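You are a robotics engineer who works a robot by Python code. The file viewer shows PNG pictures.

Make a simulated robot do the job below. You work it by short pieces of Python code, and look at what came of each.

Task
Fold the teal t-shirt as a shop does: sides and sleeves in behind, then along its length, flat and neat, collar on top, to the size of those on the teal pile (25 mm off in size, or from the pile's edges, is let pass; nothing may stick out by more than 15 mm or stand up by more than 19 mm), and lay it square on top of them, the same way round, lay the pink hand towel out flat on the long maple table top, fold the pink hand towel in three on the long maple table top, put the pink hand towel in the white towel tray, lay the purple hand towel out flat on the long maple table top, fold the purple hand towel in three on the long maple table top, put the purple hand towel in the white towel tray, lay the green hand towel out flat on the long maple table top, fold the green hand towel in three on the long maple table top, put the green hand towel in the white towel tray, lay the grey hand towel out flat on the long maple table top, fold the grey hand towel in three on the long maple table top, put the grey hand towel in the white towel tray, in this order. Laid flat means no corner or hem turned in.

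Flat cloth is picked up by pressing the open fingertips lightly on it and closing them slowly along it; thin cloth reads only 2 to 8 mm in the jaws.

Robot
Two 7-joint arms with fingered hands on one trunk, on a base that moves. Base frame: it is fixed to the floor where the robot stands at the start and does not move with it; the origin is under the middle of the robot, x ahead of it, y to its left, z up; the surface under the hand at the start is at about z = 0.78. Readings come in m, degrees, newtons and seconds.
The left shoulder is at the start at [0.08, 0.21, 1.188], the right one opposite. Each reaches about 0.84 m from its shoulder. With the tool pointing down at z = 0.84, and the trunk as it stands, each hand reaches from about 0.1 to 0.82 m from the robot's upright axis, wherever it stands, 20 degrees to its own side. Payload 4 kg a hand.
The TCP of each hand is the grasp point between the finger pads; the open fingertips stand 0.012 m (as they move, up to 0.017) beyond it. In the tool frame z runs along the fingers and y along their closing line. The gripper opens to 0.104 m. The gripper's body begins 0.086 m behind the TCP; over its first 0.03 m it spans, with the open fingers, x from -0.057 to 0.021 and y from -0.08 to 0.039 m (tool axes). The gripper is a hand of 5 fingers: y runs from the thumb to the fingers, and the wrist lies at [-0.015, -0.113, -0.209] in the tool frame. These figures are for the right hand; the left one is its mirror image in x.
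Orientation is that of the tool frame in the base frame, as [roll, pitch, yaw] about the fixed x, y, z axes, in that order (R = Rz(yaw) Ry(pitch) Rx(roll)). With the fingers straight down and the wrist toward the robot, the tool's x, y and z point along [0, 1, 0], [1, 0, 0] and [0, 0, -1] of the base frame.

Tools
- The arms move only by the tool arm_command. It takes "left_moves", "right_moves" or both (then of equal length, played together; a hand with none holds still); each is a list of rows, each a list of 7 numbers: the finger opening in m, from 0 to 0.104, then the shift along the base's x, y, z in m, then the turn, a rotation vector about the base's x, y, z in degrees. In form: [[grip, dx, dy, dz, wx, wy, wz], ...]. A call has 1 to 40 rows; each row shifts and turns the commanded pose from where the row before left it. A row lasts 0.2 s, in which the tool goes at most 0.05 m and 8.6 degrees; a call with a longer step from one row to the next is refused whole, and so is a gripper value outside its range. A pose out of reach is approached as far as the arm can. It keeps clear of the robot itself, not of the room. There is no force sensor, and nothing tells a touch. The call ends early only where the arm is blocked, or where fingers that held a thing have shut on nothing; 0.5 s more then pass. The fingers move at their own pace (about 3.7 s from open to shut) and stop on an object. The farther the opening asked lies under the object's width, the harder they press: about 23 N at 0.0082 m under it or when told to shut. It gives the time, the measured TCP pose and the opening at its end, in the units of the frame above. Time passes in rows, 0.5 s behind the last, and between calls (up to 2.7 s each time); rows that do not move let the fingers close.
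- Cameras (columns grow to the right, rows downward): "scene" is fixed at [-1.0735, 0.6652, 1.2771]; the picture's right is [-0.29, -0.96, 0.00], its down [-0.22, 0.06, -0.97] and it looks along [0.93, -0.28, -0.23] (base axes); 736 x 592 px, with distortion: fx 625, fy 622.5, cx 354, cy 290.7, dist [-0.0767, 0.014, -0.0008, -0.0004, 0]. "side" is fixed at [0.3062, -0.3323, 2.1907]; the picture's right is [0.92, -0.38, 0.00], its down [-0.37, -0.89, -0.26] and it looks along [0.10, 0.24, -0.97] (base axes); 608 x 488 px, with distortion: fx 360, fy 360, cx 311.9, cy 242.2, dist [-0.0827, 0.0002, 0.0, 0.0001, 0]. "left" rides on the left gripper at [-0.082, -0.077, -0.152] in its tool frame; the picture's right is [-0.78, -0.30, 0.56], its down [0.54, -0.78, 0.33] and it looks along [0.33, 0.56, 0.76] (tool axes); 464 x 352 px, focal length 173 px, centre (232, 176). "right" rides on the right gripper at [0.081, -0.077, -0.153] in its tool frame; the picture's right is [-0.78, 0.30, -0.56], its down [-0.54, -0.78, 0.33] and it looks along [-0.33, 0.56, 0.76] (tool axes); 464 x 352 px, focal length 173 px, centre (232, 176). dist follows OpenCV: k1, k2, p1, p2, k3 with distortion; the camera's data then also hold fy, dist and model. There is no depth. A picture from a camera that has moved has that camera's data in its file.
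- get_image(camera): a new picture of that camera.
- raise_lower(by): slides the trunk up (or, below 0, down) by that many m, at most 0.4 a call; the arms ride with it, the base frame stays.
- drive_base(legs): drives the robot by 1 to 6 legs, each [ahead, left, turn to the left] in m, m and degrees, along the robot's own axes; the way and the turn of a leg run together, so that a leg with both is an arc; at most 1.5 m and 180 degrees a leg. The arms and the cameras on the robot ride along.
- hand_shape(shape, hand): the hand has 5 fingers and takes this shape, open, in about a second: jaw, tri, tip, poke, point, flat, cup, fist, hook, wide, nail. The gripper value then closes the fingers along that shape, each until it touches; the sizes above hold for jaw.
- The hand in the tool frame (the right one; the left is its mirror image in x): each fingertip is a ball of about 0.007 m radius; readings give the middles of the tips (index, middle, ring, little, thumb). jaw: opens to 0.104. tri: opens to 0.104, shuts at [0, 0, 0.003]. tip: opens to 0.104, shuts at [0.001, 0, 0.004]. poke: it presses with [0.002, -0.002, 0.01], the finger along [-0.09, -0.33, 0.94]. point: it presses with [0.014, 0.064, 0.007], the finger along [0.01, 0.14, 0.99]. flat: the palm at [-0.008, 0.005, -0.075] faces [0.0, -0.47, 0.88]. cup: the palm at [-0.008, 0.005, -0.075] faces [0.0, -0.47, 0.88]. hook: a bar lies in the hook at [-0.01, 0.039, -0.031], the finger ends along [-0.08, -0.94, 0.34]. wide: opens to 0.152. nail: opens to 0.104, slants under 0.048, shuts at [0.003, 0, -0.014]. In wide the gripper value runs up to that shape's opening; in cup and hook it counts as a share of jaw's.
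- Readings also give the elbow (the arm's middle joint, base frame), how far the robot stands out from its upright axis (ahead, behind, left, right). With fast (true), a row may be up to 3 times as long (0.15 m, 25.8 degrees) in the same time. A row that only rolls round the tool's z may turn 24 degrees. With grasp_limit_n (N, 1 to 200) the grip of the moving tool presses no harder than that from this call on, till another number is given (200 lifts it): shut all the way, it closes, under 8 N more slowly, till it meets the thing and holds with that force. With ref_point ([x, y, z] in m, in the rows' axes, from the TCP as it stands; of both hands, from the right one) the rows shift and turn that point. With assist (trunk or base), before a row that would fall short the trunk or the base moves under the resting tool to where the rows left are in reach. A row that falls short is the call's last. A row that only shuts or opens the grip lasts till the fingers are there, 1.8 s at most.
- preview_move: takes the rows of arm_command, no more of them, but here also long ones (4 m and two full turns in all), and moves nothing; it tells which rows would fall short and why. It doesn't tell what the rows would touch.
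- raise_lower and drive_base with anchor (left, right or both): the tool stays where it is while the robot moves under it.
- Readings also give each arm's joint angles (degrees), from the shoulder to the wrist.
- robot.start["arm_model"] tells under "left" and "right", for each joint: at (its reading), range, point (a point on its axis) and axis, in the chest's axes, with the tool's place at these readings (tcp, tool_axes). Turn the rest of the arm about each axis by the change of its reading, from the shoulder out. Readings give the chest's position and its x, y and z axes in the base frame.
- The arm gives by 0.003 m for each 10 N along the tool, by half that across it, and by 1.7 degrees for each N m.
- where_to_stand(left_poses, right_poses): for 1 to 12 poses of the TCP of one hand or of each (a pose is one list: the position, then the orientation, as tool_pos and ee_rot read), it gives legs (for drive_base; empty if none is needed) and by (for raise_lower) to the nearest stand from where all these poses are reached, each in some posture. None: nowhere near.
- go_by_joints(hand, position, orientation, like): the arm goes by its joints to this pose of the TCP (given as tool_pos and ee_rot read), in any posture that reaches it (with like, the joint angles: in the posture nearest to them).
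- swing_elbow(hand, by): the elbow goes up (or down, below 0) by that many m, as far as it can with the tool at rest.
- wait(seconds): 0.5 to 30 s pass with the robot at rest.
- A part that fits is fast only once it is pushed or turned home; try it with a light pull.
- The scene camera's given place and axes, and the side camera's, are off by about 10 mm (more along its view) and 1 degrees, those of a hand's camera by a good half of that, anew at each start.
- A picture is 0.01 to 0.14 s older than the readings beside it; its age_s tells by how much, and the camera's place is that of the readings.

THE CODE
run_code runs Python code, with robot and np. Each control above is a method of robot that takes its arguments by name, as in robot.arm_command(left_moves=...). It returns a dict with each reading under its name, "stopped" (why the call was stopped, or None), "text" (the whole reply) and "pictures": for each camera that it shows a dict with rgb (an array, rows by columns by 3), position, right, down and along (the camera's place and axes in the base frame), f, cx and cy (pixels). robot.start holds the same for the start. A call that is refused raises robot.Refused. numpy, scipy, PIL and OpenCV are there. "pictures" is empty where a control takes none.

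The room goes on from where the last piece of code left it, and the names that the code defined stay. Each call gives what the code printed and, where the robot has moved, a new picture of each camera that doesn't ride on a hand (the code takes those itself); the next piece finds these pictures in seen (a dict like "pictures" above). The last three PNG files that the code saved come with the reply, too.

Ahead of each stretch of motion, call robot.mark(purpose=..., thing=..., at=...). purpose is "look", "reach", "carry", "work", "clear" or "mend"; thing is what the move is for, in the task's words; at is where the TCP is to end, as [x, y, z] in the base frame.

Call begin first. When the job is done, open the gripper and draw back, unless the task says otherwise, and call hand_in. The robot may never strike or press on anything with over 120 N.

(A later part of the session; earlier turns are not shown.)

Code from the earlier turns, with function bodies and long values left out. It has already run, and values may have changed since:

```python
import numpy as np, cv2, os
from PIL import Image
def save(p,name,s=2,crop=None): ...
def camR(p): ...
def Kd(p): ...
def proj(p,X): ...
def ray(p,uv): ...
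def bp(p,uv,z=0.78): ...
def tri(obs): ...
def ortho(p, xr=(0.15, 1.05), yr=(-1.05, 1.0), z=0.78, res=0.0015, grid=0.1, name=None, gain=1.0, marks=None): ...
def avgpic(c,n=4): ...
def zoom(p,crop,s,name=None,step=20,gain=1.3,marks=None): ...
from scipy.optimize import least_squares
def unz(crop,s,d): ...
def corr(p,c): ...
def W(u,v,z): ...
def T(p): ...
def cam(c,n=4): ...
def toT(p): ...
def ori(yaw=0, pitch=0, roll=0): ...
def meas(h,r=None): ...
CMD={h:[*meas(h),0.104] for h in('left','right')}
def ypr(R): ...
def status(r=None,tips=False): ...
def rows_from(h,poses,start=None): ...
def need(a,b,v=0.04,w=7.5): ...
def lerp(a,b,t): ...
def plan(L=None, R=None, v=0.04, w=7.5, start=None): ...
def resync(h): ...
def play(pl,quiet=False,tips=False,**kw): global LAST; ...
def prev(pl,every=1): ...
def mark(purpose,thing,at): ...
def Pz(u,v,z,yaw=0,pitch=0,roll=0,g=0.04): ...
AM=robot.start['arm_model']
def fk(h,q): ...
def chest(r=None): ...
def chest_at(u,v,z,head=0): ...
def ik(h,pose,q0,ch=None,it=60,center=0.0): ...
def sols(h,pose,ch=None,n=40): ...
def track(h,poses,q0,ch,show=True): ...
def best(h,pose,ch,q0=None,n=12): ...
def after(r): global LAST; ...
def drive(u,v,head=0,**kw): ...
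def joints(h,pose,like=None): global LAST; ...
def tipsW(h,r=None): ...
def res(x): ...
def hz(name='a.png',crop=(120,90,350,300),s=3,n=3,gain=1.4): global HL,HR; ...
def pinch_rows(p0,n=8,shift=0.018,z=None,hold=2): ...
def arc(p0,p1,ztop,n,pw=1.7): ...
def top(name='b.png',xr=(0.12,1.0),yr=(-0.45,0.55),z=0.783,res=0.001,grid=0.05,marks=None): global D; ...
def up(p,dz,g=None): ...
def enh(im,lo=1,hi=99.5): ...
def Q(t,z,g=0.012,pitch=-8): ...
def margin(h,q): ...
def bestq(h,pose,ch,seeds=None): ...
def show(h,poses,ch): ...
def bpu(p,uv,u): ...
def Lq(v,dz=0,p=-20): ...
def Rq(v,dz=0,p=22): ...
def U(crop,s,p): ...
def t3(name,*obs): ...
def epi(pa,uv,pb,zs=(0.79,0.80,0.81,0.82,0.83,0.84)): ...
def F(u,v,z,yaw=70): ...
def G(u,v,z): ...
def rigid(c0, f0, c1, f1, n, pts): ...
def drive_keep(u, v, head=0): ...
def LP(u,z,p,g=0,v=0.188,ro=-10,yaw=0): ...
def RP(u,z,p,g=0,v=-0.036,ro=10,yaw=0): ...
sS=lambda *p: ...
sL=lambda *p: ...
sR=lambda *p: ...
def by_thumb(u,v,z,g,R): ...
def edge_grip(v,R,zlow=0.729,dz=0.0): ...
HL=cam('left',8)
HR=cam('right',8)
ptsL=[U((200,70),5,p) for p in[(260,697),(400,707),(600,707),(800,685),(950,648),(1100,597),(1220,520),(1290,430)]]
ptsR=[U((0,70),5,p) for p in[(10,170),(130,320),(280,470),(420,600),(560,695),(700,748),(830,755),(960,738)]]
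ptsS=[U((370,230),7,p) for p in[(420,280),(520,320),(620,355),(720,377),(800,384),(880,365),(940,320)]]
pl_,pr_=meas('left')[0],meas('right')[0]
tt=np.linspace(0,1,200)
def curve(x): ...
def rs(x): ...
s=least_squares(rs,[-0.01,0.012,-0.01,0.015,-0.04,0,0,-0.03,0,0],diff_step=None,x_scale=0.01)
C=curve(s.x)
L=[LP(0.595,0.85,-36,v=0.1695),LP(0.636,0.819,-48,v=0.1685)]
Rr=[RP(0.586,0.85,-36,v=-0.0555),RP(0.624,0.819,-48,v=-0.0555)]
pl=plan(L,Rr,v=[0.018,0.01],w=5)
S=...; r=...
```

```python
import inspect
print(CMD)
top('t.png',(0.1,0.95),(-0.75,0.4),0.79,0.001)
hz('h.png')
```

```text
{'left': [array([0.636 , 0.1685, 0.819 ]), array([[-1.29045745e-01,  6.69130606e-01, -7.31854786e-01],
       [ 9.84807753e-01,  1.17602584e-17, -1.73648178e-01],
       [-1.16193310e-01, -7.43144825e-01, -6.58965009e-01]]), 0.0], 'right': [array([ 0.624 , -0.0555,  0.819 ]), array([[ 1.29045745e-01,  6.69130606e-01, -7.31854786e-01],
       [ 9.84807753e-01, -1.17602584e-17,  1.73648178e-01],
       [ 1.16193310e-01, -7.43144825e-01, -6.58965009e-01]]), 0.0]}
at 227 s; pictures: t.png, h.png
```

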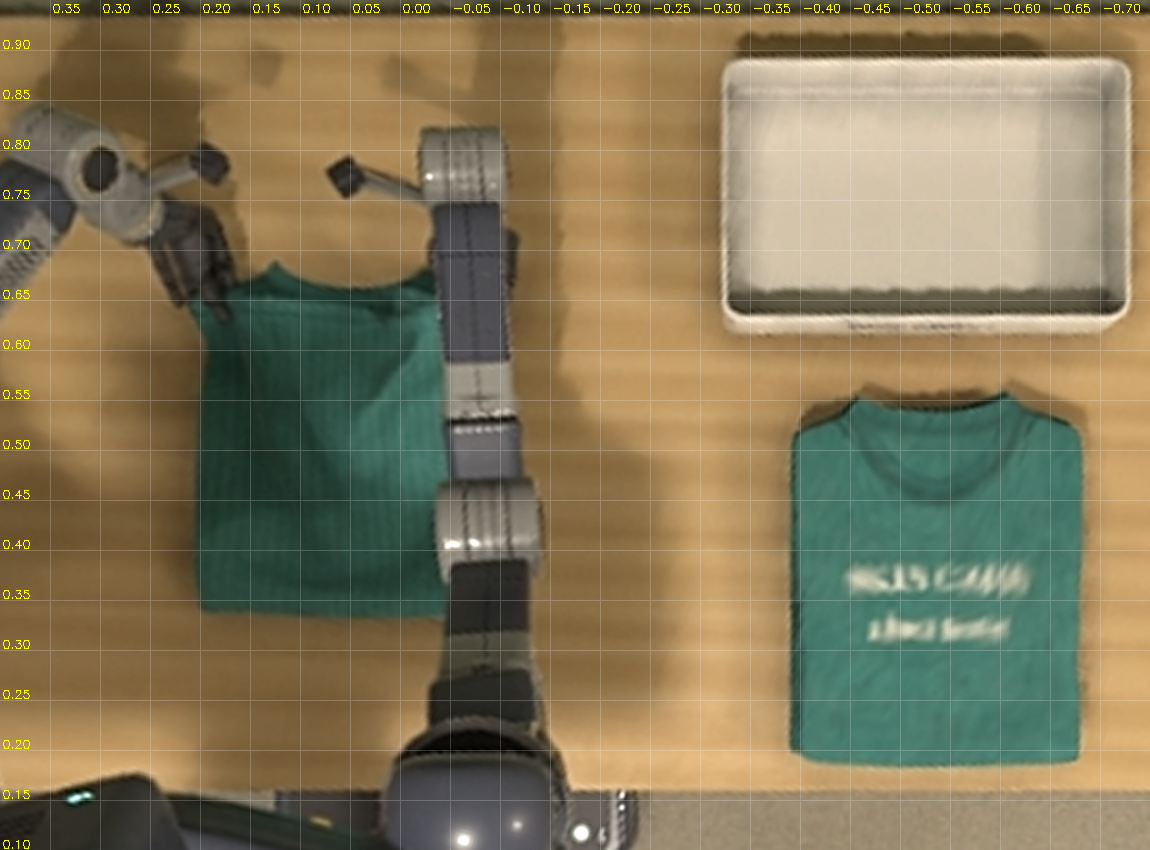

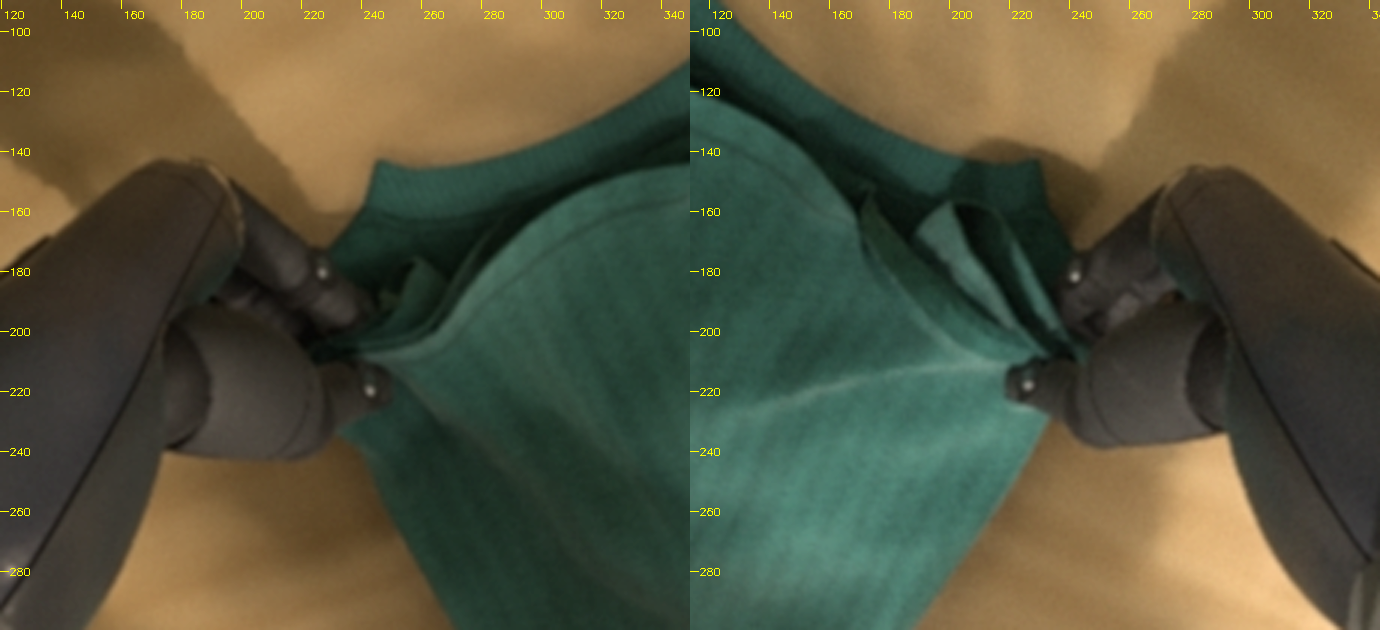

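```python
print(AM['left']['range']); print(AM['right']['range'])
ch=chest(); print(ch)
for dz in (0,0.12):
  for cu in (0.45,0.55):
    print('chest dz',dz,'centre ahead',cu)
    ch=chest_at(0,0,1.187+dz)
    for a in (-90,-75,-60,-45,-30,0):
        r=np.radians(a); l=np.array([-np.sin(r),np.cos(r)])*0.11
        pl_=Pz(cu+l[0],l[1],0.795,a); pr_=Pz(cu-l[0],-l[1],0.795,a)
        mL,qL,ptL=bestq('left',pl_,ch); mR,qR,ptR=bestq('right',pr_,ch)
        print('  ',a,'L',round(mL),np.round(qL).astype(int),'R',round(mR),np.round(qR).astype(int),np.round(ptR[3],2))
```

```text
[[-107.0, 107.0], [-66.0, 124.0], [-147.0, 147.0], [2.0, 147.0], [-164.0, 164.0], [-115.0, 115.0], [-172.0, 172.0]]
[[-107.0, 107.0], [-66.0, 124.0], [-147.0, 147.0], [2.0, 147.0], [-164.0, 164.0], [-115.0, 115.0], [-172.0, 172.0]]
(array([0.11577997, 0.0578256 , 1.1877    ]), array([[ 9.99999323e-01, -7.85452175e-03,  3.38690226e-03],
       [ 7.85452175e-03,  9.99999323e-01,  3.14472710e-04],
       [-3.40000000e-03, -3.00000000e-04,  1.00000000e+00]]))
chest dz 0 centre ahead 0.45
   -90 L 43 [ 13  64 -79  45  99 -62 -70] R 11 [ -94   49   77   76  -83 -104  108] [0.04 0.01 0.99]
   -75 L 57 [ 24  62 -85  59  92 -53 -50] R 19 [ 77 -47 -96  87 -83 -94  92] [ 0.01 -0.01  0.98]
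   -60 L 63 [ 33  57 -84  71  73 -51 -28] R 26 [ 71 -38 -94  96 -74 -89  76] [ 0.   -0.04  0.95]
   -45 L 57 [ 41  54 -90  83  57 -49  -3] R 30 [ 67 -28 -92 103 -61 -85  61] [ 0.   -0.09  0.92]
   -30 L 52 [ 48  51 -95  93  38 -53  22] R 31 [ 64 -14 -91 108 -44 -84  50] [ 0.03 -0.15  0.9 ]
   0 L 41 [  52   46 -104  106   11  -74   64] R 39 [ 55  16 -85 106  -4 -76  34] [ 0.11 -0.29  0.9 ]
chest dz 0 centre ahead 0.55
   -90 L -37 [ -8  72 -65   3 103 -68 -92] R 9 [ -67   49   53   56  -72 -106  110] [ 0.15 -0.    0.98]
   -75 L 5 [ -3  71 -66   7 103 -62 -80] R 6 [ -58   34   26   70  -52 -109   98] [ 0.15 -0.08  0.93]
   -60 L 35 [ 14  65 -77  37  93 -51 -50] R 3 [ -18   28  -31   80  -24 -112   97] [ 0.2  -0.18  0.91]
   -45 L 52 [ 24  64 -85  54  78 -43 -20] R 11 [   4   28  -53   87  -15 -104   87] [ 0.21 -0.24  0.92]
   -30 L 65 [ 31  57 -82  68  52 -48   8] R 23 [ 14  26 -56  90 -14 -92  69] [ 0.19 -0.26  0.91]
   0 L 52 [ 37  57 -95  86  25 -63  62] R 46 [ 35  43 -78  86  15 -69  48] [ 0.23 -0.34  0.96]
chest dz 0.12 centre ahead 0.45
   -90 L 13 [ -3  56 -70  15 105 -57 -94] R 16 [ 91 -44 -96  57 -80 -90 123] [ 0.06 -0.    1.09]
   -75 L 34 [ 13  52 -81  36  98 -46 -71] R 26 [ 81 -34 -98  68 -71 -87 108] [ 0.03 -0.05  1.06]
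   -60 L 49 [ 26  51 -93  51  88 -34 -46] R 30 [  72  -21 -100   78  -58  -85   96] [ 0.03 -0.12  1.03]
   -45 L 49 [ 36  48 -98  64  61 -31 -12] R 31 [  63   -5 -103   84  -42  -84   89] [ 0.05 -0.2   1.01]
   -30 L 45 [  45   43 -102   74   32  -35   20] R 35 [  58   14 -110   88  -24  -80   86] [ 0.1  -0.29  1.02]
   0 L 37 [  59   30 -110   87   -4  -55   61] R 42 [  65   19 -105   87   -8  -55   49] [ 0.1  -0.32  1.03]
chest dz 0.12 centre ahead 0.55
   -90 L -88 [  -8   62  -62    3  103  -56 -100] R 13 [ -31   44  -38   33    4 -102  143] [ 0.25 -0.12  1.08]
   -75 L -52 [ -6  60 -61   3 103 -50 -91] R 14 [ -21   35  -44   49   -5 -101  129] [ 0.23 -0.17  1.05]
   -60 L -10 [ -4  59 -62   3 103 -44 -80] R 20 [-11  27 -47  61 -15 -95 113] [ 0.2  -0.2   1.03]
   -45 L 28 [ 13  54 -81  30  91 -32 -44] R 29 [  4  24 -58  68 -17 -86  98] [ 0.19 -0.24  1.03]
   -30 L 45 [ 24  53 -93  47  61 -27   3] R 41 [ 18  23 -66  72 -16 -74  81] [ 0.18 -0.26  1.03]
   0 L 56 [ 33  40 -91  67  10 -48  59] R 65 [ 31  32 -76  67   4 -50  48] [ 0.2  -0.31  1.05]
at 227 s; pictures: none, as the robot has not moved
```

```python
def openstay(h,g,n):
    p,R,g0=CMD[h]; return [(np.array(p)-R[:,1]*g*(i+1)/n/2,R,g*(i+1)/n) for i in range(n)]
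L=openstay('left',0.03,5); R=openstay('right',0.03,5)
L+=[L[-1],Pz(0.657,0.169,0.836,0,-36,-10,0.04),Pz(0.66,0.172,0.875,0,-20,-10,0.06),Pz(0.54,0.21,0.93,0,0,0,0.104)]
R+=[R[-1],Pz(0.647,-0.056,0.836,0,-36,10,0.04),Pz(0.65,-0.06,0.875,0,-20,10,0.06),Pz(0.52,-0.10,0.93,0,0,0,0.104)]
pl=plan(L,R,v=[0.04]*6+[0.008,0.015,0.025])
r=prev(pl)
if 'every row' in r['text']:
    mark('clear','teal t-shirt',L[-1][0]); play(pl)
    top('t.png',(0.1,0.95),(-0.45,0.5),0.79,0.001)
    hz('h.png',(0,0,464,352),1.5)
```

```text
20 rows, every 1 : every row is in reach
left fingertips at the last pose, as now bent (base frame): [[0.555, 0.166, 0.925], [0.555, 0.187, 0.926], [0.552, 0.203, 0.931], [0.555, 0.217, 0.943], [0.542, 0.174, 0.926]]
right fingertips at the last pose, as now bent (base frame): [[0.518, -0.127, 0.925], [0.516, -0.146, 0.926], [0.511, -0.161, 0.93], [0.511, -0.175, 0.942], [0.503, -0.133, 0.926]]
left pos [0.5394 0.2092 0.93  ] err mm [-0.6 -0.8  0. ] ypr [ 0.  -0.1 -0.1] w 0.1026 q [48, 99, -108, 125, 47, -66, 91] elb [0.37 0.5  1.24]
right pos [ 0.5207 -0.1006  0.9303] err mm [ 0.7 -0.6  0.3] ypr [ 0.2  0.1 -0.1] w 0.1018 q [-11, 13, 2, 130, -6, -105, 6] elb [ 0.24 -0.14  0.89]
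t 231.4 base [0.1125, 0.0486, -3.5] chest z 1.1879 stopped None
at 231 s; pictures: scene, side, t.png, h.png
```

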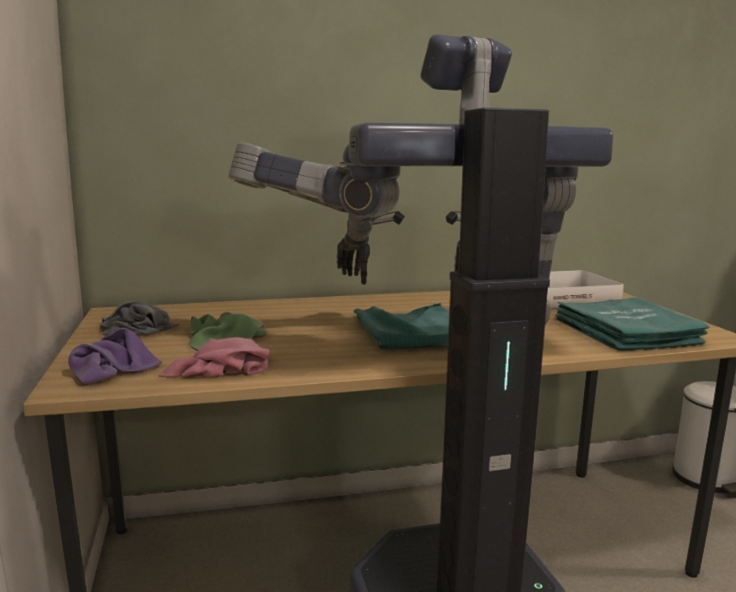

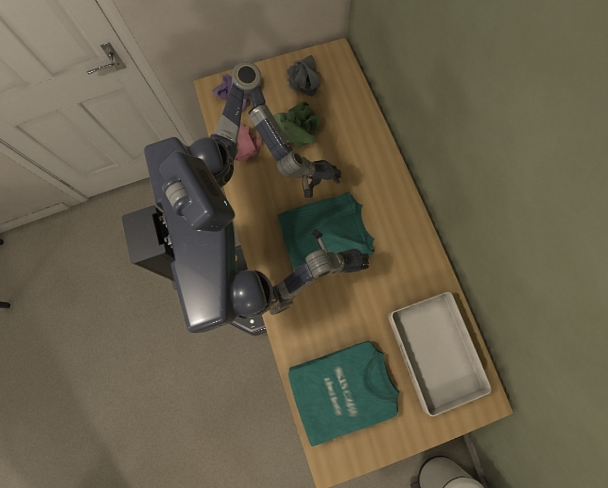

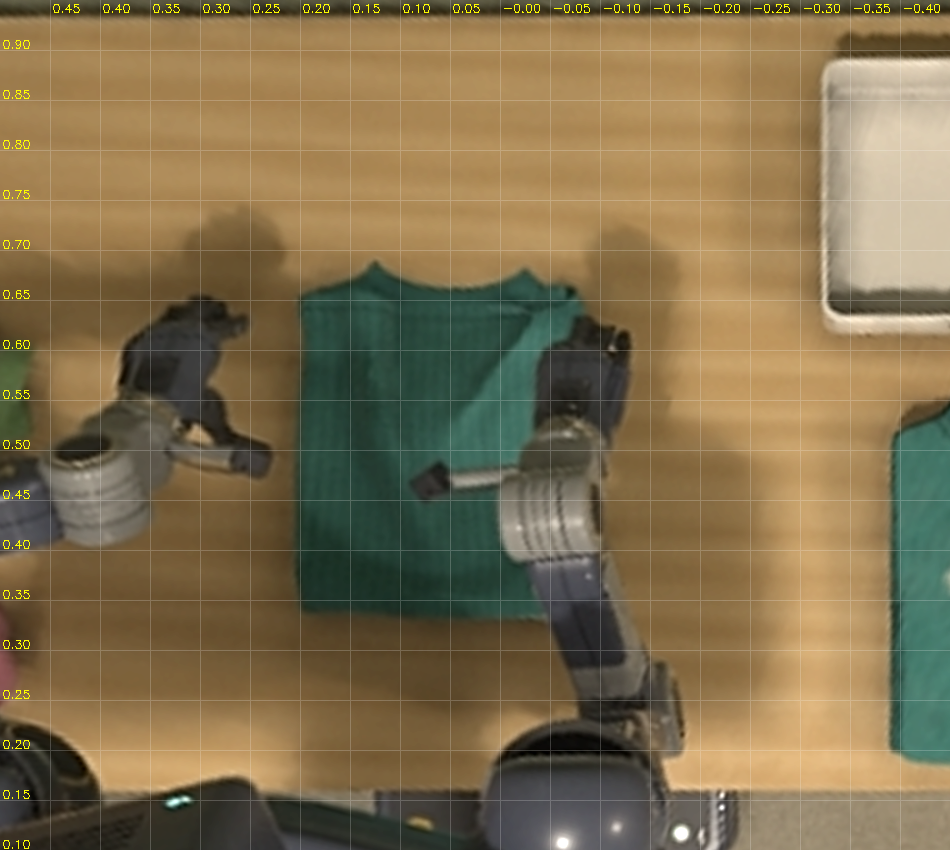

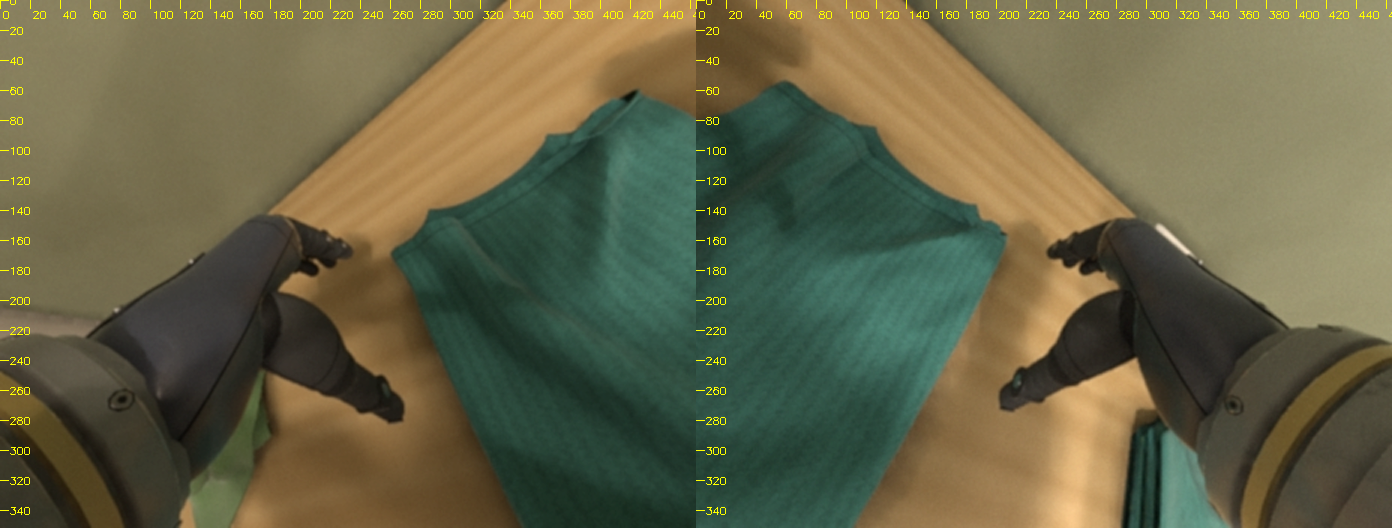

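```python
S=cam('scene',6)
zoom(S,(335,280,475,370),8,'s.png',gain=1.8)
a=ortho(toT(HL),(0.3,0.72),(-0.12,0.25),z=0.79,res=0.0006,grid=0.05,gain=1.7)
b=ortho(toT(HR),(0.3,0.72),(-0.12,0.25),z=0.79,res=0.0006,grid=0.05,gain=1.7)
Image.fromarray(np.hstack([a,b])).save('o.png')
Image.fromarray(np.hstack([zoom(HL,(250,40,464,220),3,gain=1.8),zoom(HR,(0,40,214,220),3,gain=1.8)])).save('h.png')
```

```text
at 231 s; pictures: s.png, o.png, h.png
```

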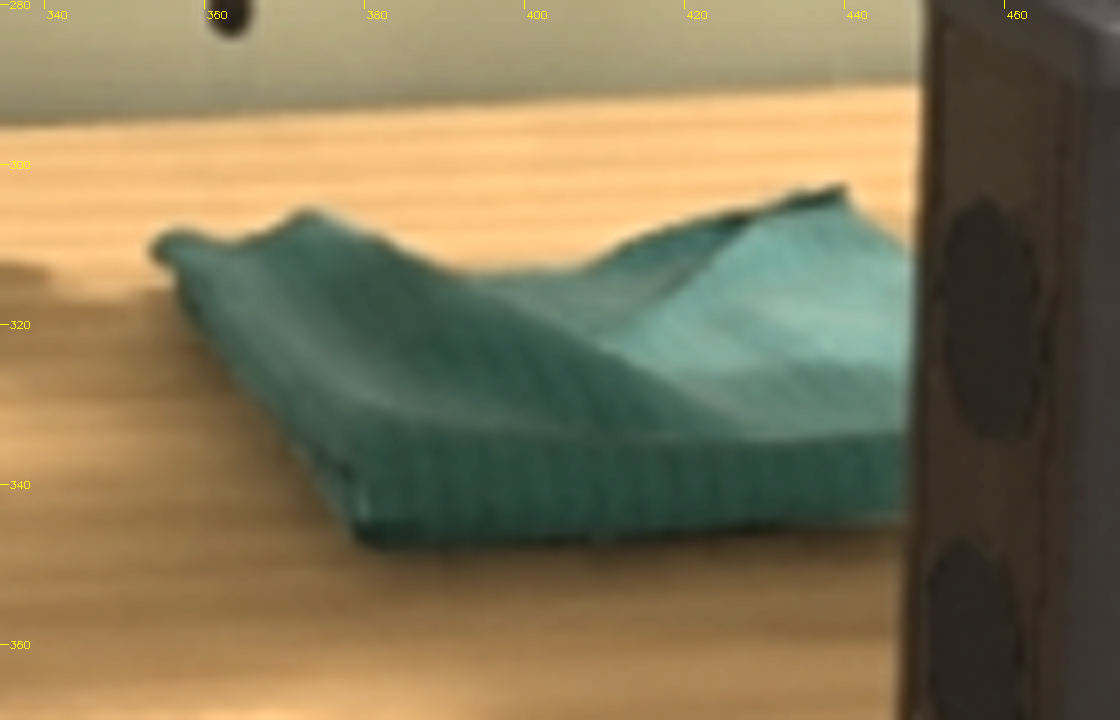

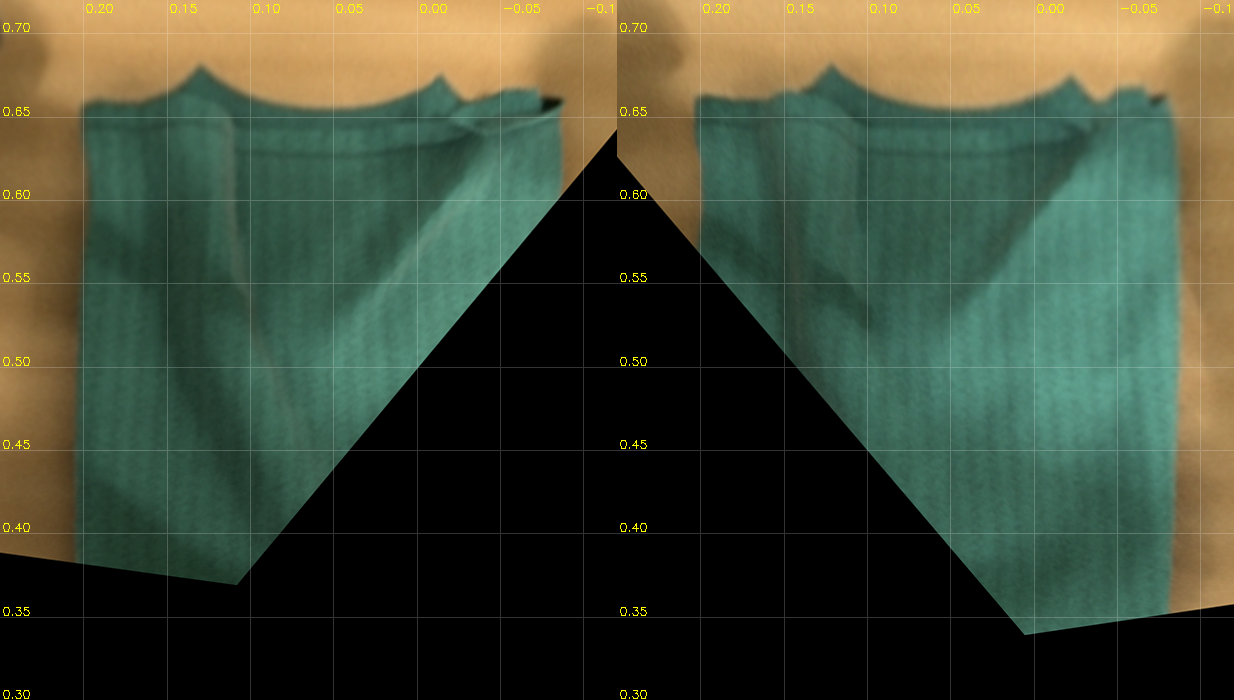

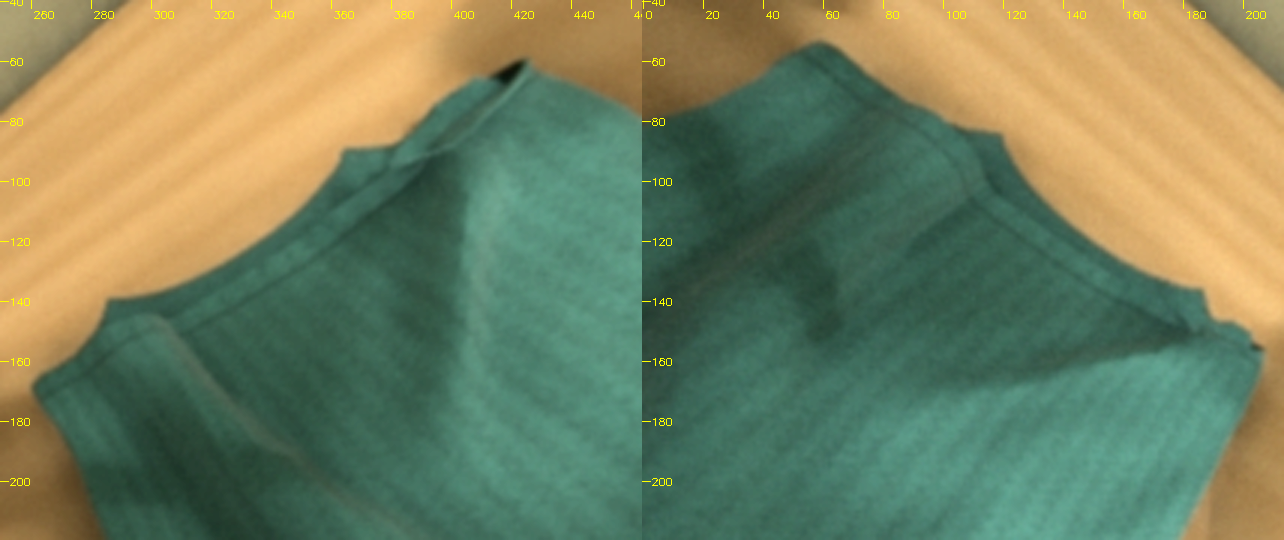

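```python
t3('left hem corner',(HL,(260.5,168)),(HR,(58,53.5)),(S,(354,310)))
t3('right hem corner',(HL,(425,60.5)),(HR,(206,156)),(S,(440,303)))
t3('left ridge',(HL,(301,145)),(HR,(105,90)),(S,(373,306)))
t3('collar L',(HL,(285.5,139)),(HR,(119,84)))
t3('collar R',(HL,(364,89)),(HR,(186,136)))
for uv in [(380,347.5),(410,347),(445,345)]:
    p=T(bp(S,uv,0.78)); print('fold foot',np.round(p,3))
for uv in [(385,332),(410,333.5),(445,333)]:
    print('fold top',np.round(bpu(S,uv,0.355),3))
zoom(S,(545,285,715,360),7,'s.png',gain=1.8)
```

```text
left hem corner [0.652 0.197 0.799] [[0.1, -0.5], [-0.7, -0.0], [-0.0, 0.1]]
right hem corner [ 0.647 -0.073  0.808] [[-0.9, -0.4], [-0.5, 0.2], [0.3, -0.1]]
left ridge [0.646 0.125 0.804] [[-6.4, 1.6], [-1.8, -3.3], [4.9, 1.5]]
collar L [0.694 0.13  0.774] [[-0.1, -0.2], [-0.2, 0.2]]
collar R [ 0.687 -0.022  0.774] [[0.1, 0.2], [0.1, -0.1]]
fold foot [[0.35  0.198 0.78 ]]
fold foot [[0.337 0.123 0.78 ]]
fold foot [[0.333 0.03  0.78 ]]
fold top [[0.355 0.184 0.819]]
fold top [[0.355 0.118 0.81 ]]
fold top [[0.355 0.023 0.805]]
at 231 s; pictures: s.png
```

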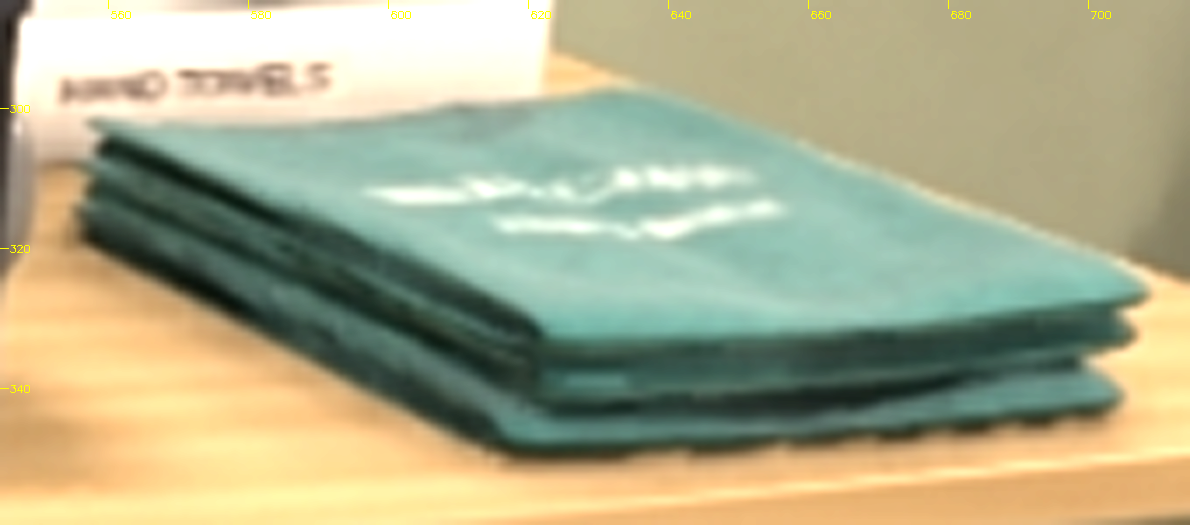

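```python
mark('reach','teal t-shirt',(0.495,-0.038,0.80))
r=drive(-0.09,0.06,0,anchor='both'); status(r)
ch=chest()
hovR=Pz(0.495,-0.06,0.93,10,1.5,0,0.104)
m,q,pts=bestq('right',hovR,ch,seeds=[(50,75,-85)]); print(m,np.round(q),np.round(pts[3],2))
```

```text
left pos [0.5448 0.2108 0.9298] err mm [0. 0. 0.] ypr [ 0.1 -0.2 -0.1] w 0.1022 q [31, 95, -106, 79, 65, -52, 61] elb [0.24 0.45 1.22]
right pos [ 0.5274 -0.0992  0.9298] err mm [0. 0. 0.] ypr [0.2 0.  0. ] w 0.1004 q [-6, 40, 3, 86, -4, -89, 2] elb [ 0.18 -0.13  0.95]
t 235.6 base [-0.0764, 0.0637, -3.0] chest z 1.1894 stopped None
base T [-0.08   0.059  0.   ]
left pos [0.5448 0.2108 0.9298] err mm [0. 0. 0.] ypr [ 0.1 -0.2 -0.1] w 0.1022 q [31, 95, -106, 79, 65, -52, 61] elb [0.24 0.45 1.22]
right pos [ 0.5274 -0.0992  0.9298] err mm [0. 0. 0.] ypr [0.2 0.  0. ] w 0.1004 q [-6, 40, 3, 86, -4, -89, 2] elb [ 0.18 -0.13  0.95]
t 235.6 base [-0.0764, 0.0637, -3.0] chest z 1.1894 stopped None
39.44787628574316 [ 37.  62. -73.  93.  38. -76.  38.] [ 0.2  -0.32  1.04]
at 236 s; pictures: scene, side
```

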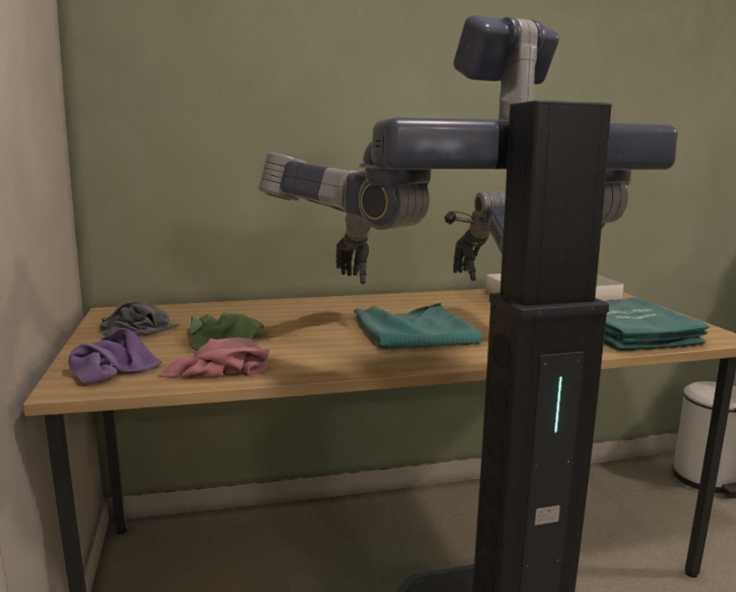

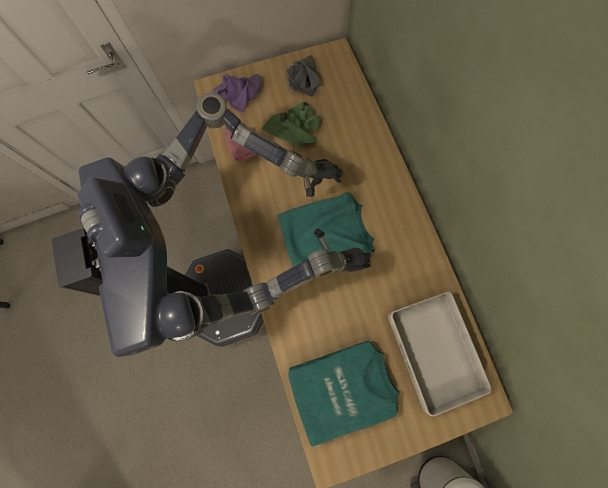

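```python
joints('right',hovR,like=q)
c0=(0.495,0.062)
def hold(c,f,z,off=0.098,toe=10,g=0.104):
    r=np.radians(f); l=np.array([-np.sin(r),np.cos(r)])*off
    return Pz(c[0]+l[0],c[1]+l[1],z,f-toe,1.5,0,g),Pz(c[0]-l[0],c[1]-l[1],z,f+toe,1.5,0,g)
def sweep(c0,f0,c1,f1,n,z,off0=0.098,off1=None,**kw):
    L=[];R=[]; off1=off1 or off0
    for i in range(1,n+1):
        t=i/n; s=t*t*(3-2*t)*0.5+t*0.5
        a,b=hold(np.array(c0)*(1-s)+np.array(c1)*s,f0*(1-s)+f1*s,z,off0*(1-t)+off1*t,**kw); L.append(a);R.append(b)
    return L,R
a,b=hold(c0,0,0.80)
L=[up(a,0.035),a];R=[up(b,0.035),b]
l2,r2=sweep(c0,0,(0.46,0.062),45,10,0.80)
r=prev(plan(L+l2,R+r2,v=[0.035,0.008]+[0.04]*10))
if 'every row' in r['text']:
    play(plan(L,R,v=[0.035,0.008]),tips=True)
    hz('h.png',(0,0,464,352),1.5)
    S=cam('scene',4); zoom(S,(335,270,495,360),7,'s.png',gain=1.8)
```

```text
left pos [0.545  0.2104 0.9302] err mm [ 0.2 -0.4  0.4] ypr [ 0.1 -0.1 -0.1] w 0.1022 q [31, 95, -106, 79, 65, -52, 61] elb [0.24 0.45 1.22]
right pos [ 0.4954 -0.0599  0.9294] err mm [ 0.4  0.1 -0.6] ypr [ 9.9  1.7 -0.1] w 0.1004 q [36, 59, -70, 94, 36, -77, 36] elb [ 0.2  -0.31  1.03]
t 238.3 base [-0.0762, 0.0637, -3.0] chest z 1.19 stopped None
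19 rows, every 1 : every row is in reach
left fingertips at the last pose, as now bent (base frame): [[0.45, 0.131, 0.799], [0.443, 0.146, 0.798], [0.434, 0.161, 0.802], [0.424, 0.172, 0.821], [0.347, 0.075, 0.797]]
right fingertips at the last pose, as now bent (base frame): [[0.558, 0.007, 0.797], [0.573, -0.001, 0.798], [0.587, -0.011, 0.802], [0.597, -0.023, 0.82], [0.49, -0.088, 0.796]]
left pos [0.4951 0.1598 0.8006] err mm [ 0.1 -0.2  0.6] ypr [-10.    1.5   0.2] w 0.1022 q [28, 79, -116, 81, 40, -43, 73] elb [0.25 0.43 1.14]
   tips [[-0.0058, 0.0568, 0.003], [0.0114, 0.0583, 0.0049], [0.0275, 0.0585, 0.0006], [0.0441, 0.0574, -0.0192], [-0.0001, -0.0596, 0.002]] low z [0.7921 0.7903 0.7946 0.8144 0.79  ]
right pos [ 0.4951 -0.0357  0.801 ] err mm [0.1 0.3 1. ] ypr [10.   1.5 -0.1] w 0.1004 q [34, 46, -79, 82, 22, -61, 38] elb [ 0.17 -0.28  0.98]
   tips [[0.0058, 0.0556, 0.0039], [-0.0111, 0.0588, 0.0032], [-0.028, 0.06, 0.0001], [-0.0429, 0.057, -0.0194], [-0.0001, -0.0607, 0.0013]] low z [0.7915 0.7924 0.7955 0.815  0.7911]
t 240.6 base [-0.0761, 0.0637, -3.0] chest z 1.19 stopped None
at 241 s; pictures: scene, side, h.png, s.png
```

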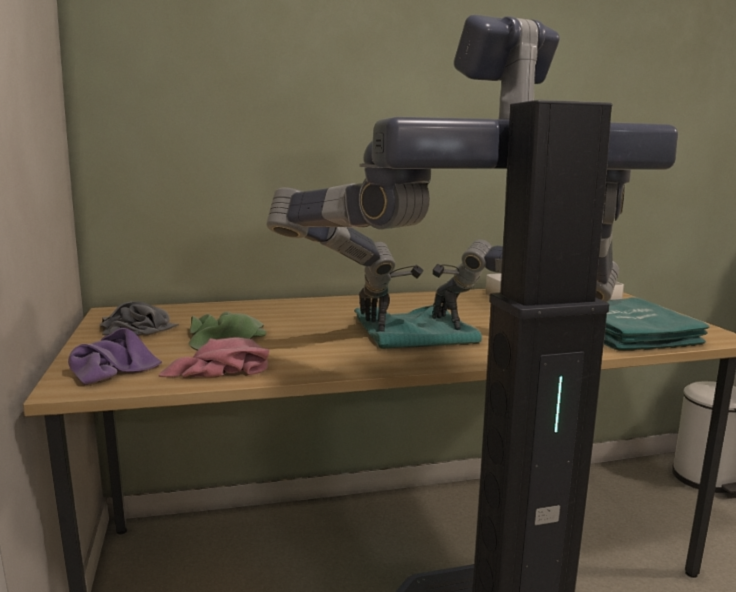

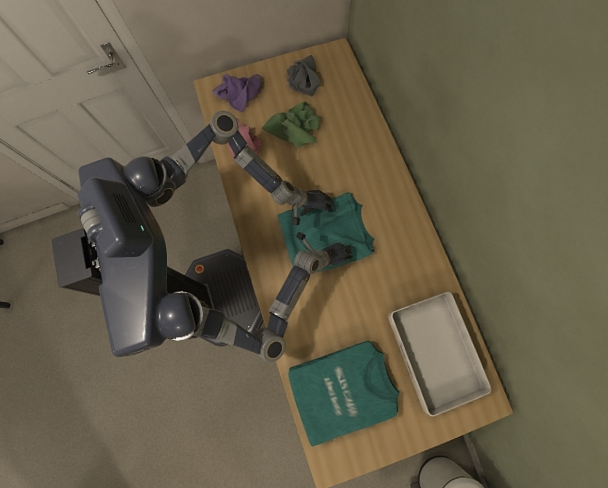

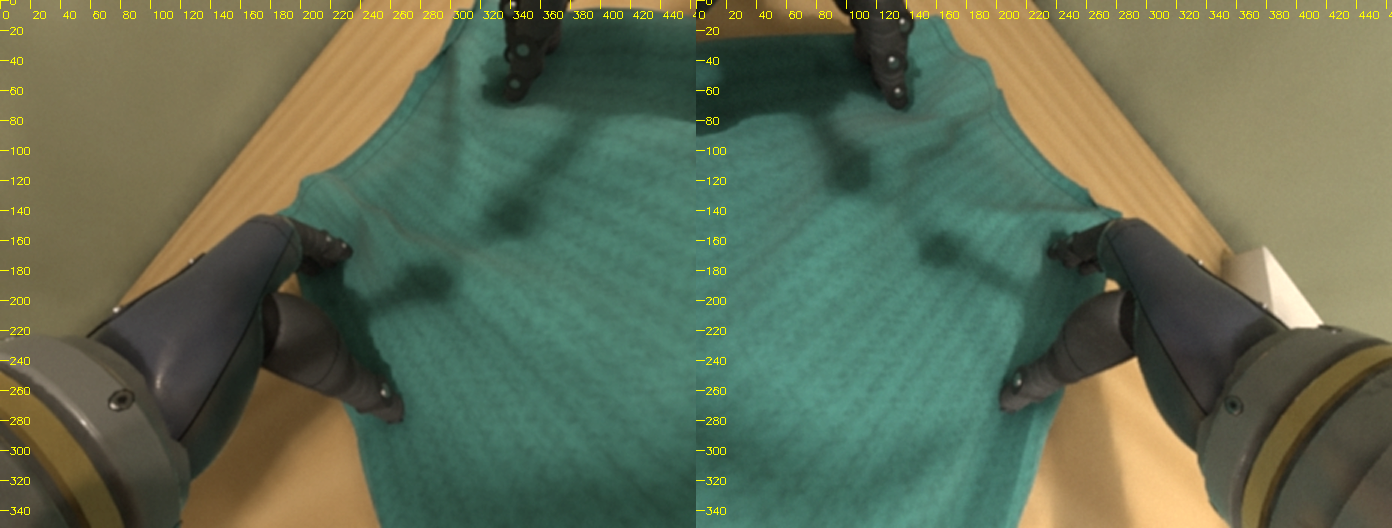

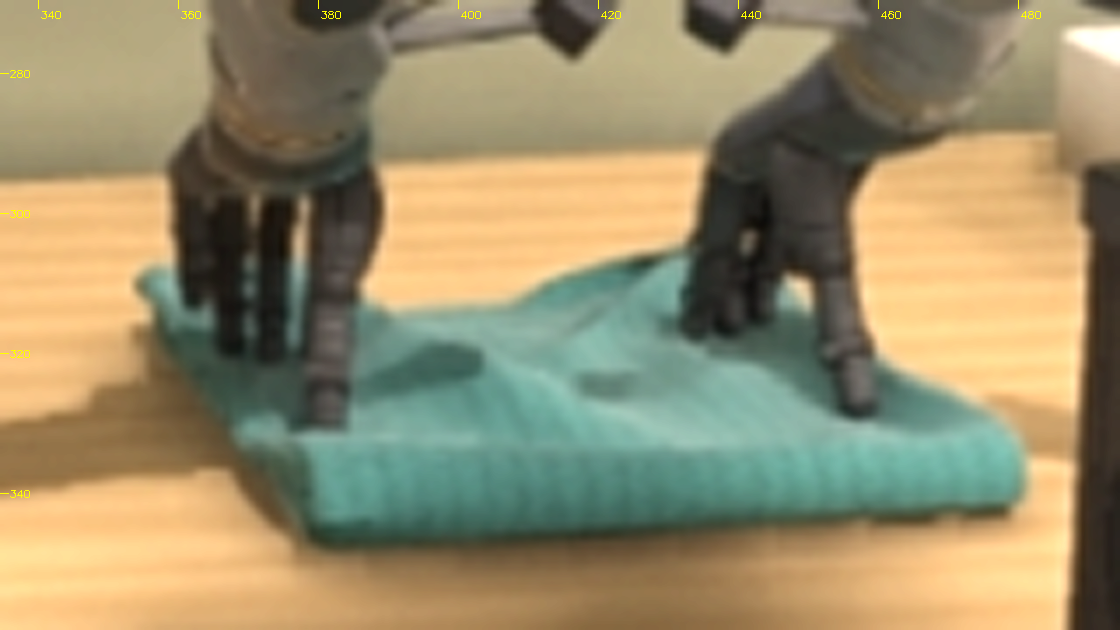

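```python
ZH=0.7985
a,b=hold(c0,0,ZH)
l2,r2=sweep(c0,0,(0.46,0.062),45,12,ZH)
mark('work','teal t-shirt',r2[-1][0])
play(plan([a]+l2[:5],[b]+r2[:5]))
hz('h.png',(0,0,464,352),1.5)
S=cam('scene',4); zoom(S,(335,270,495,360),7,'s.png',gain=1.8)
top('t.png',(0.1,0.8),(-0.3,0.4),0.79,0.001)
```

```text
left pos [0.4517 0.1545 0.7991] err mm [ 0.6 -0.8  0.6] ypr [7.7 1.5 0. ] w 0.0969 q [27, 74, -113, 90, 31, -64, 95] elb [0.25 0.42 1.12]
right pos [ 0.5123 -0.0313  0.7988] err mm [ 1.2 -0.   0.3] ypr [27.8  1.4 -0.2] w 0.0983 q [35, 52, -80, 75, 43, -51, 14] elb [ 0.19 -0.3   1.  ]
t 242.3 base [-0.0761, 0.0637, -3.0] chest z 1.1889 stopped None
at 243 s; pictures: scene, side, h.png, s.png, t.png
```

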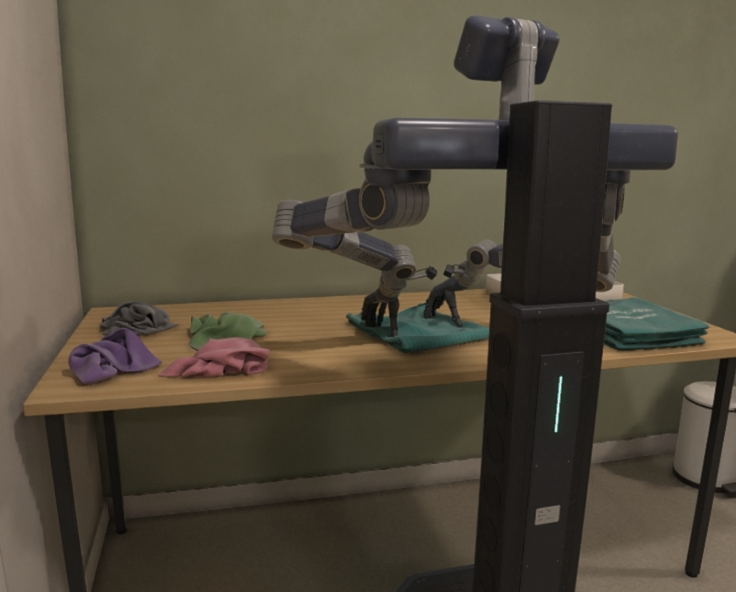

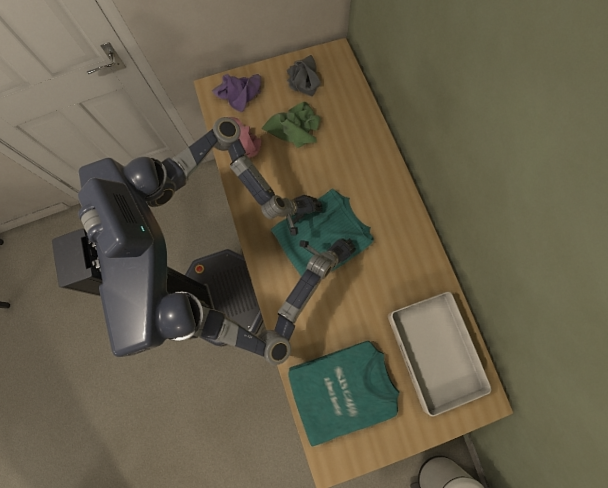

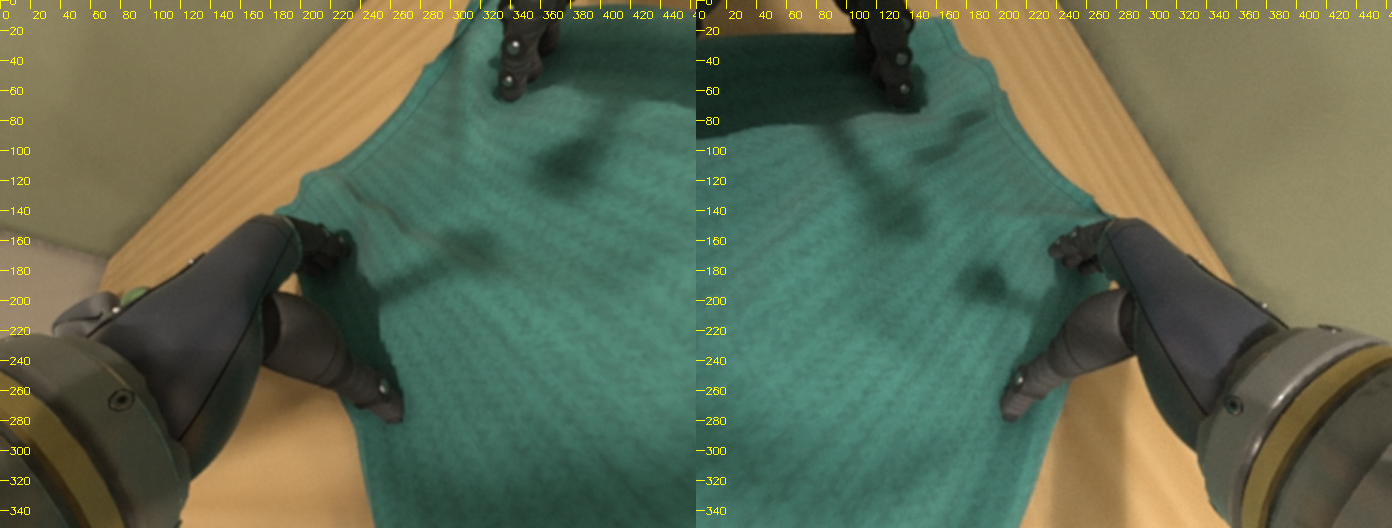

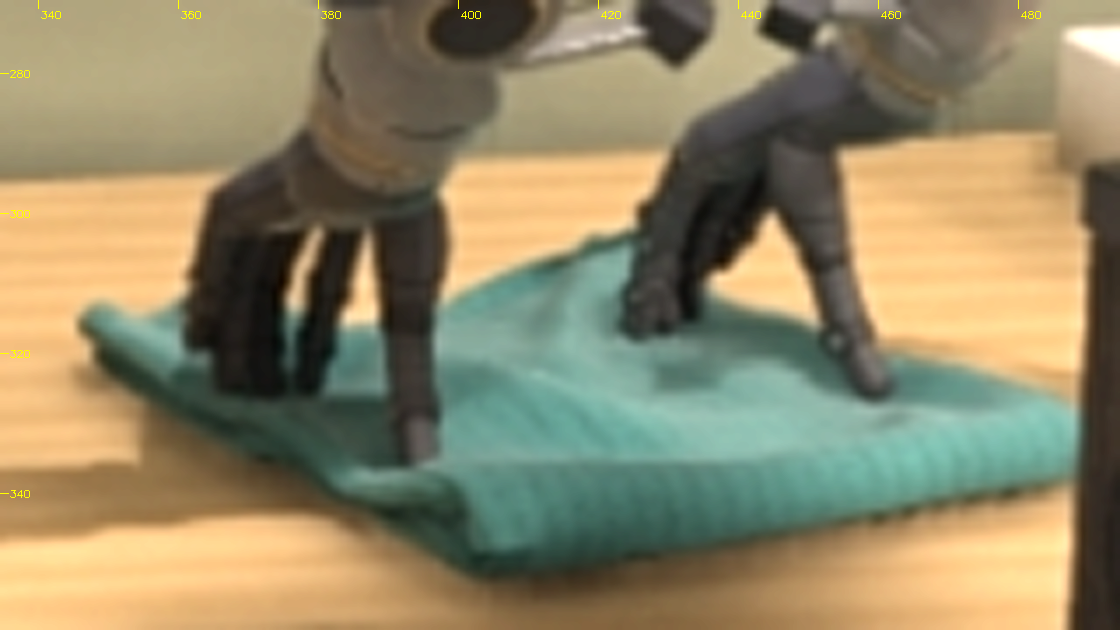

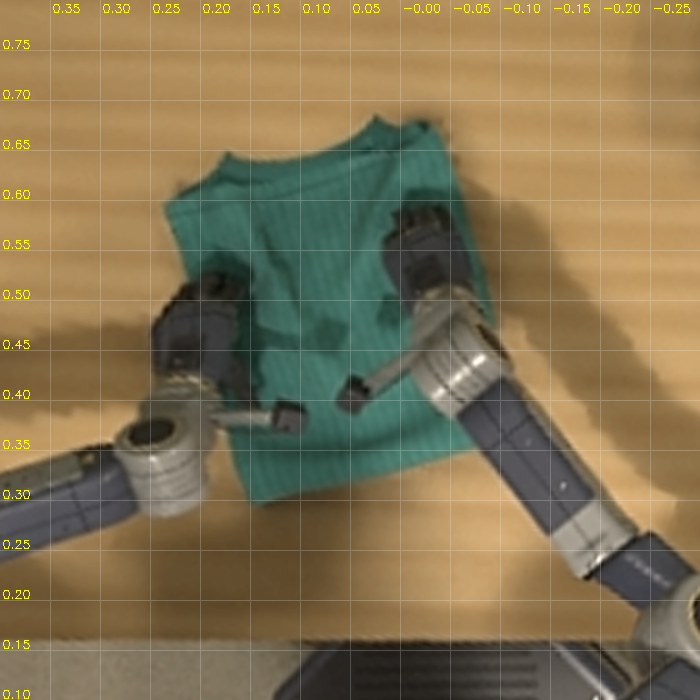

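```python
a,b=hold((0.46,0.062),45,0.86)
a2,b2=hold((0.46,0.062),-45,0.86,off=0.112,toe=8)
L,R=sweep((0.46,0.062),45,(0.46,0.062),-45,13,0.86,0.098,0.112,toe=9)
pl=plan(l2[5:]+[up(l2[-1],0.012),up(l2[-1],0.04)]+L,r2[5:]+[up(r2[-1],0.012),up(r2[-1],0.04)]+R,w=8.4)
r=prev(pl)
if 'every row' in r['text']:
    play(pl)
    hz('h.png',(0,0,464,352),1.5)
    S=cam('scene',4); zoom(S,(335,270,495,370),7,'s.png',gain=1.8)
    top('t.png',(0.1,0.8),(-0.3,0.4),0.79,0.001)
```

```text
25 rows, every 1 : every row is in reach
left fingertips at the last pose, as now bent (base frame): [[0.573, 0.054, 0.86], [0.587, 0.063, 0.858], [0.602, 0.072, 0.862], [0.613, 0.082, 0.881], [0.513, 0.16, 0.86]]
right fingertips at the last pose, as now bent (base frame): [[0.429, -0.074, 0.86], [0.418, -0.087, 0.858], [0.408, -0.101, 0.862], [0.395, -0.11, 0.88], [0.331, -0.001, 0.859]]
left pos [0.5391 0.1407 0.8602] err mm [-0.1 -0.5  0.2] ypr [-53.9   1.5  -0.1] w 0.1011 q [27, 79, -99, 61, 103, -41, -29] elb [0.25 0.43 1.14]
right pos [ 0.3812 -0.0172  0.8604] err mm [0.4 0.  0.4] ypr [-35.9   1.4  -0.1] w 0.1008 q [19, 44, -78, 101, 5, -112, 93] elb [ 0.19 -0.23  0.97]
t 251.4 base [-0.0761, 0.0637, -3.0] chest z 1.1899 stopped None
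at 251 s; pictures: scene, side, h.png, s.png, t.png
```

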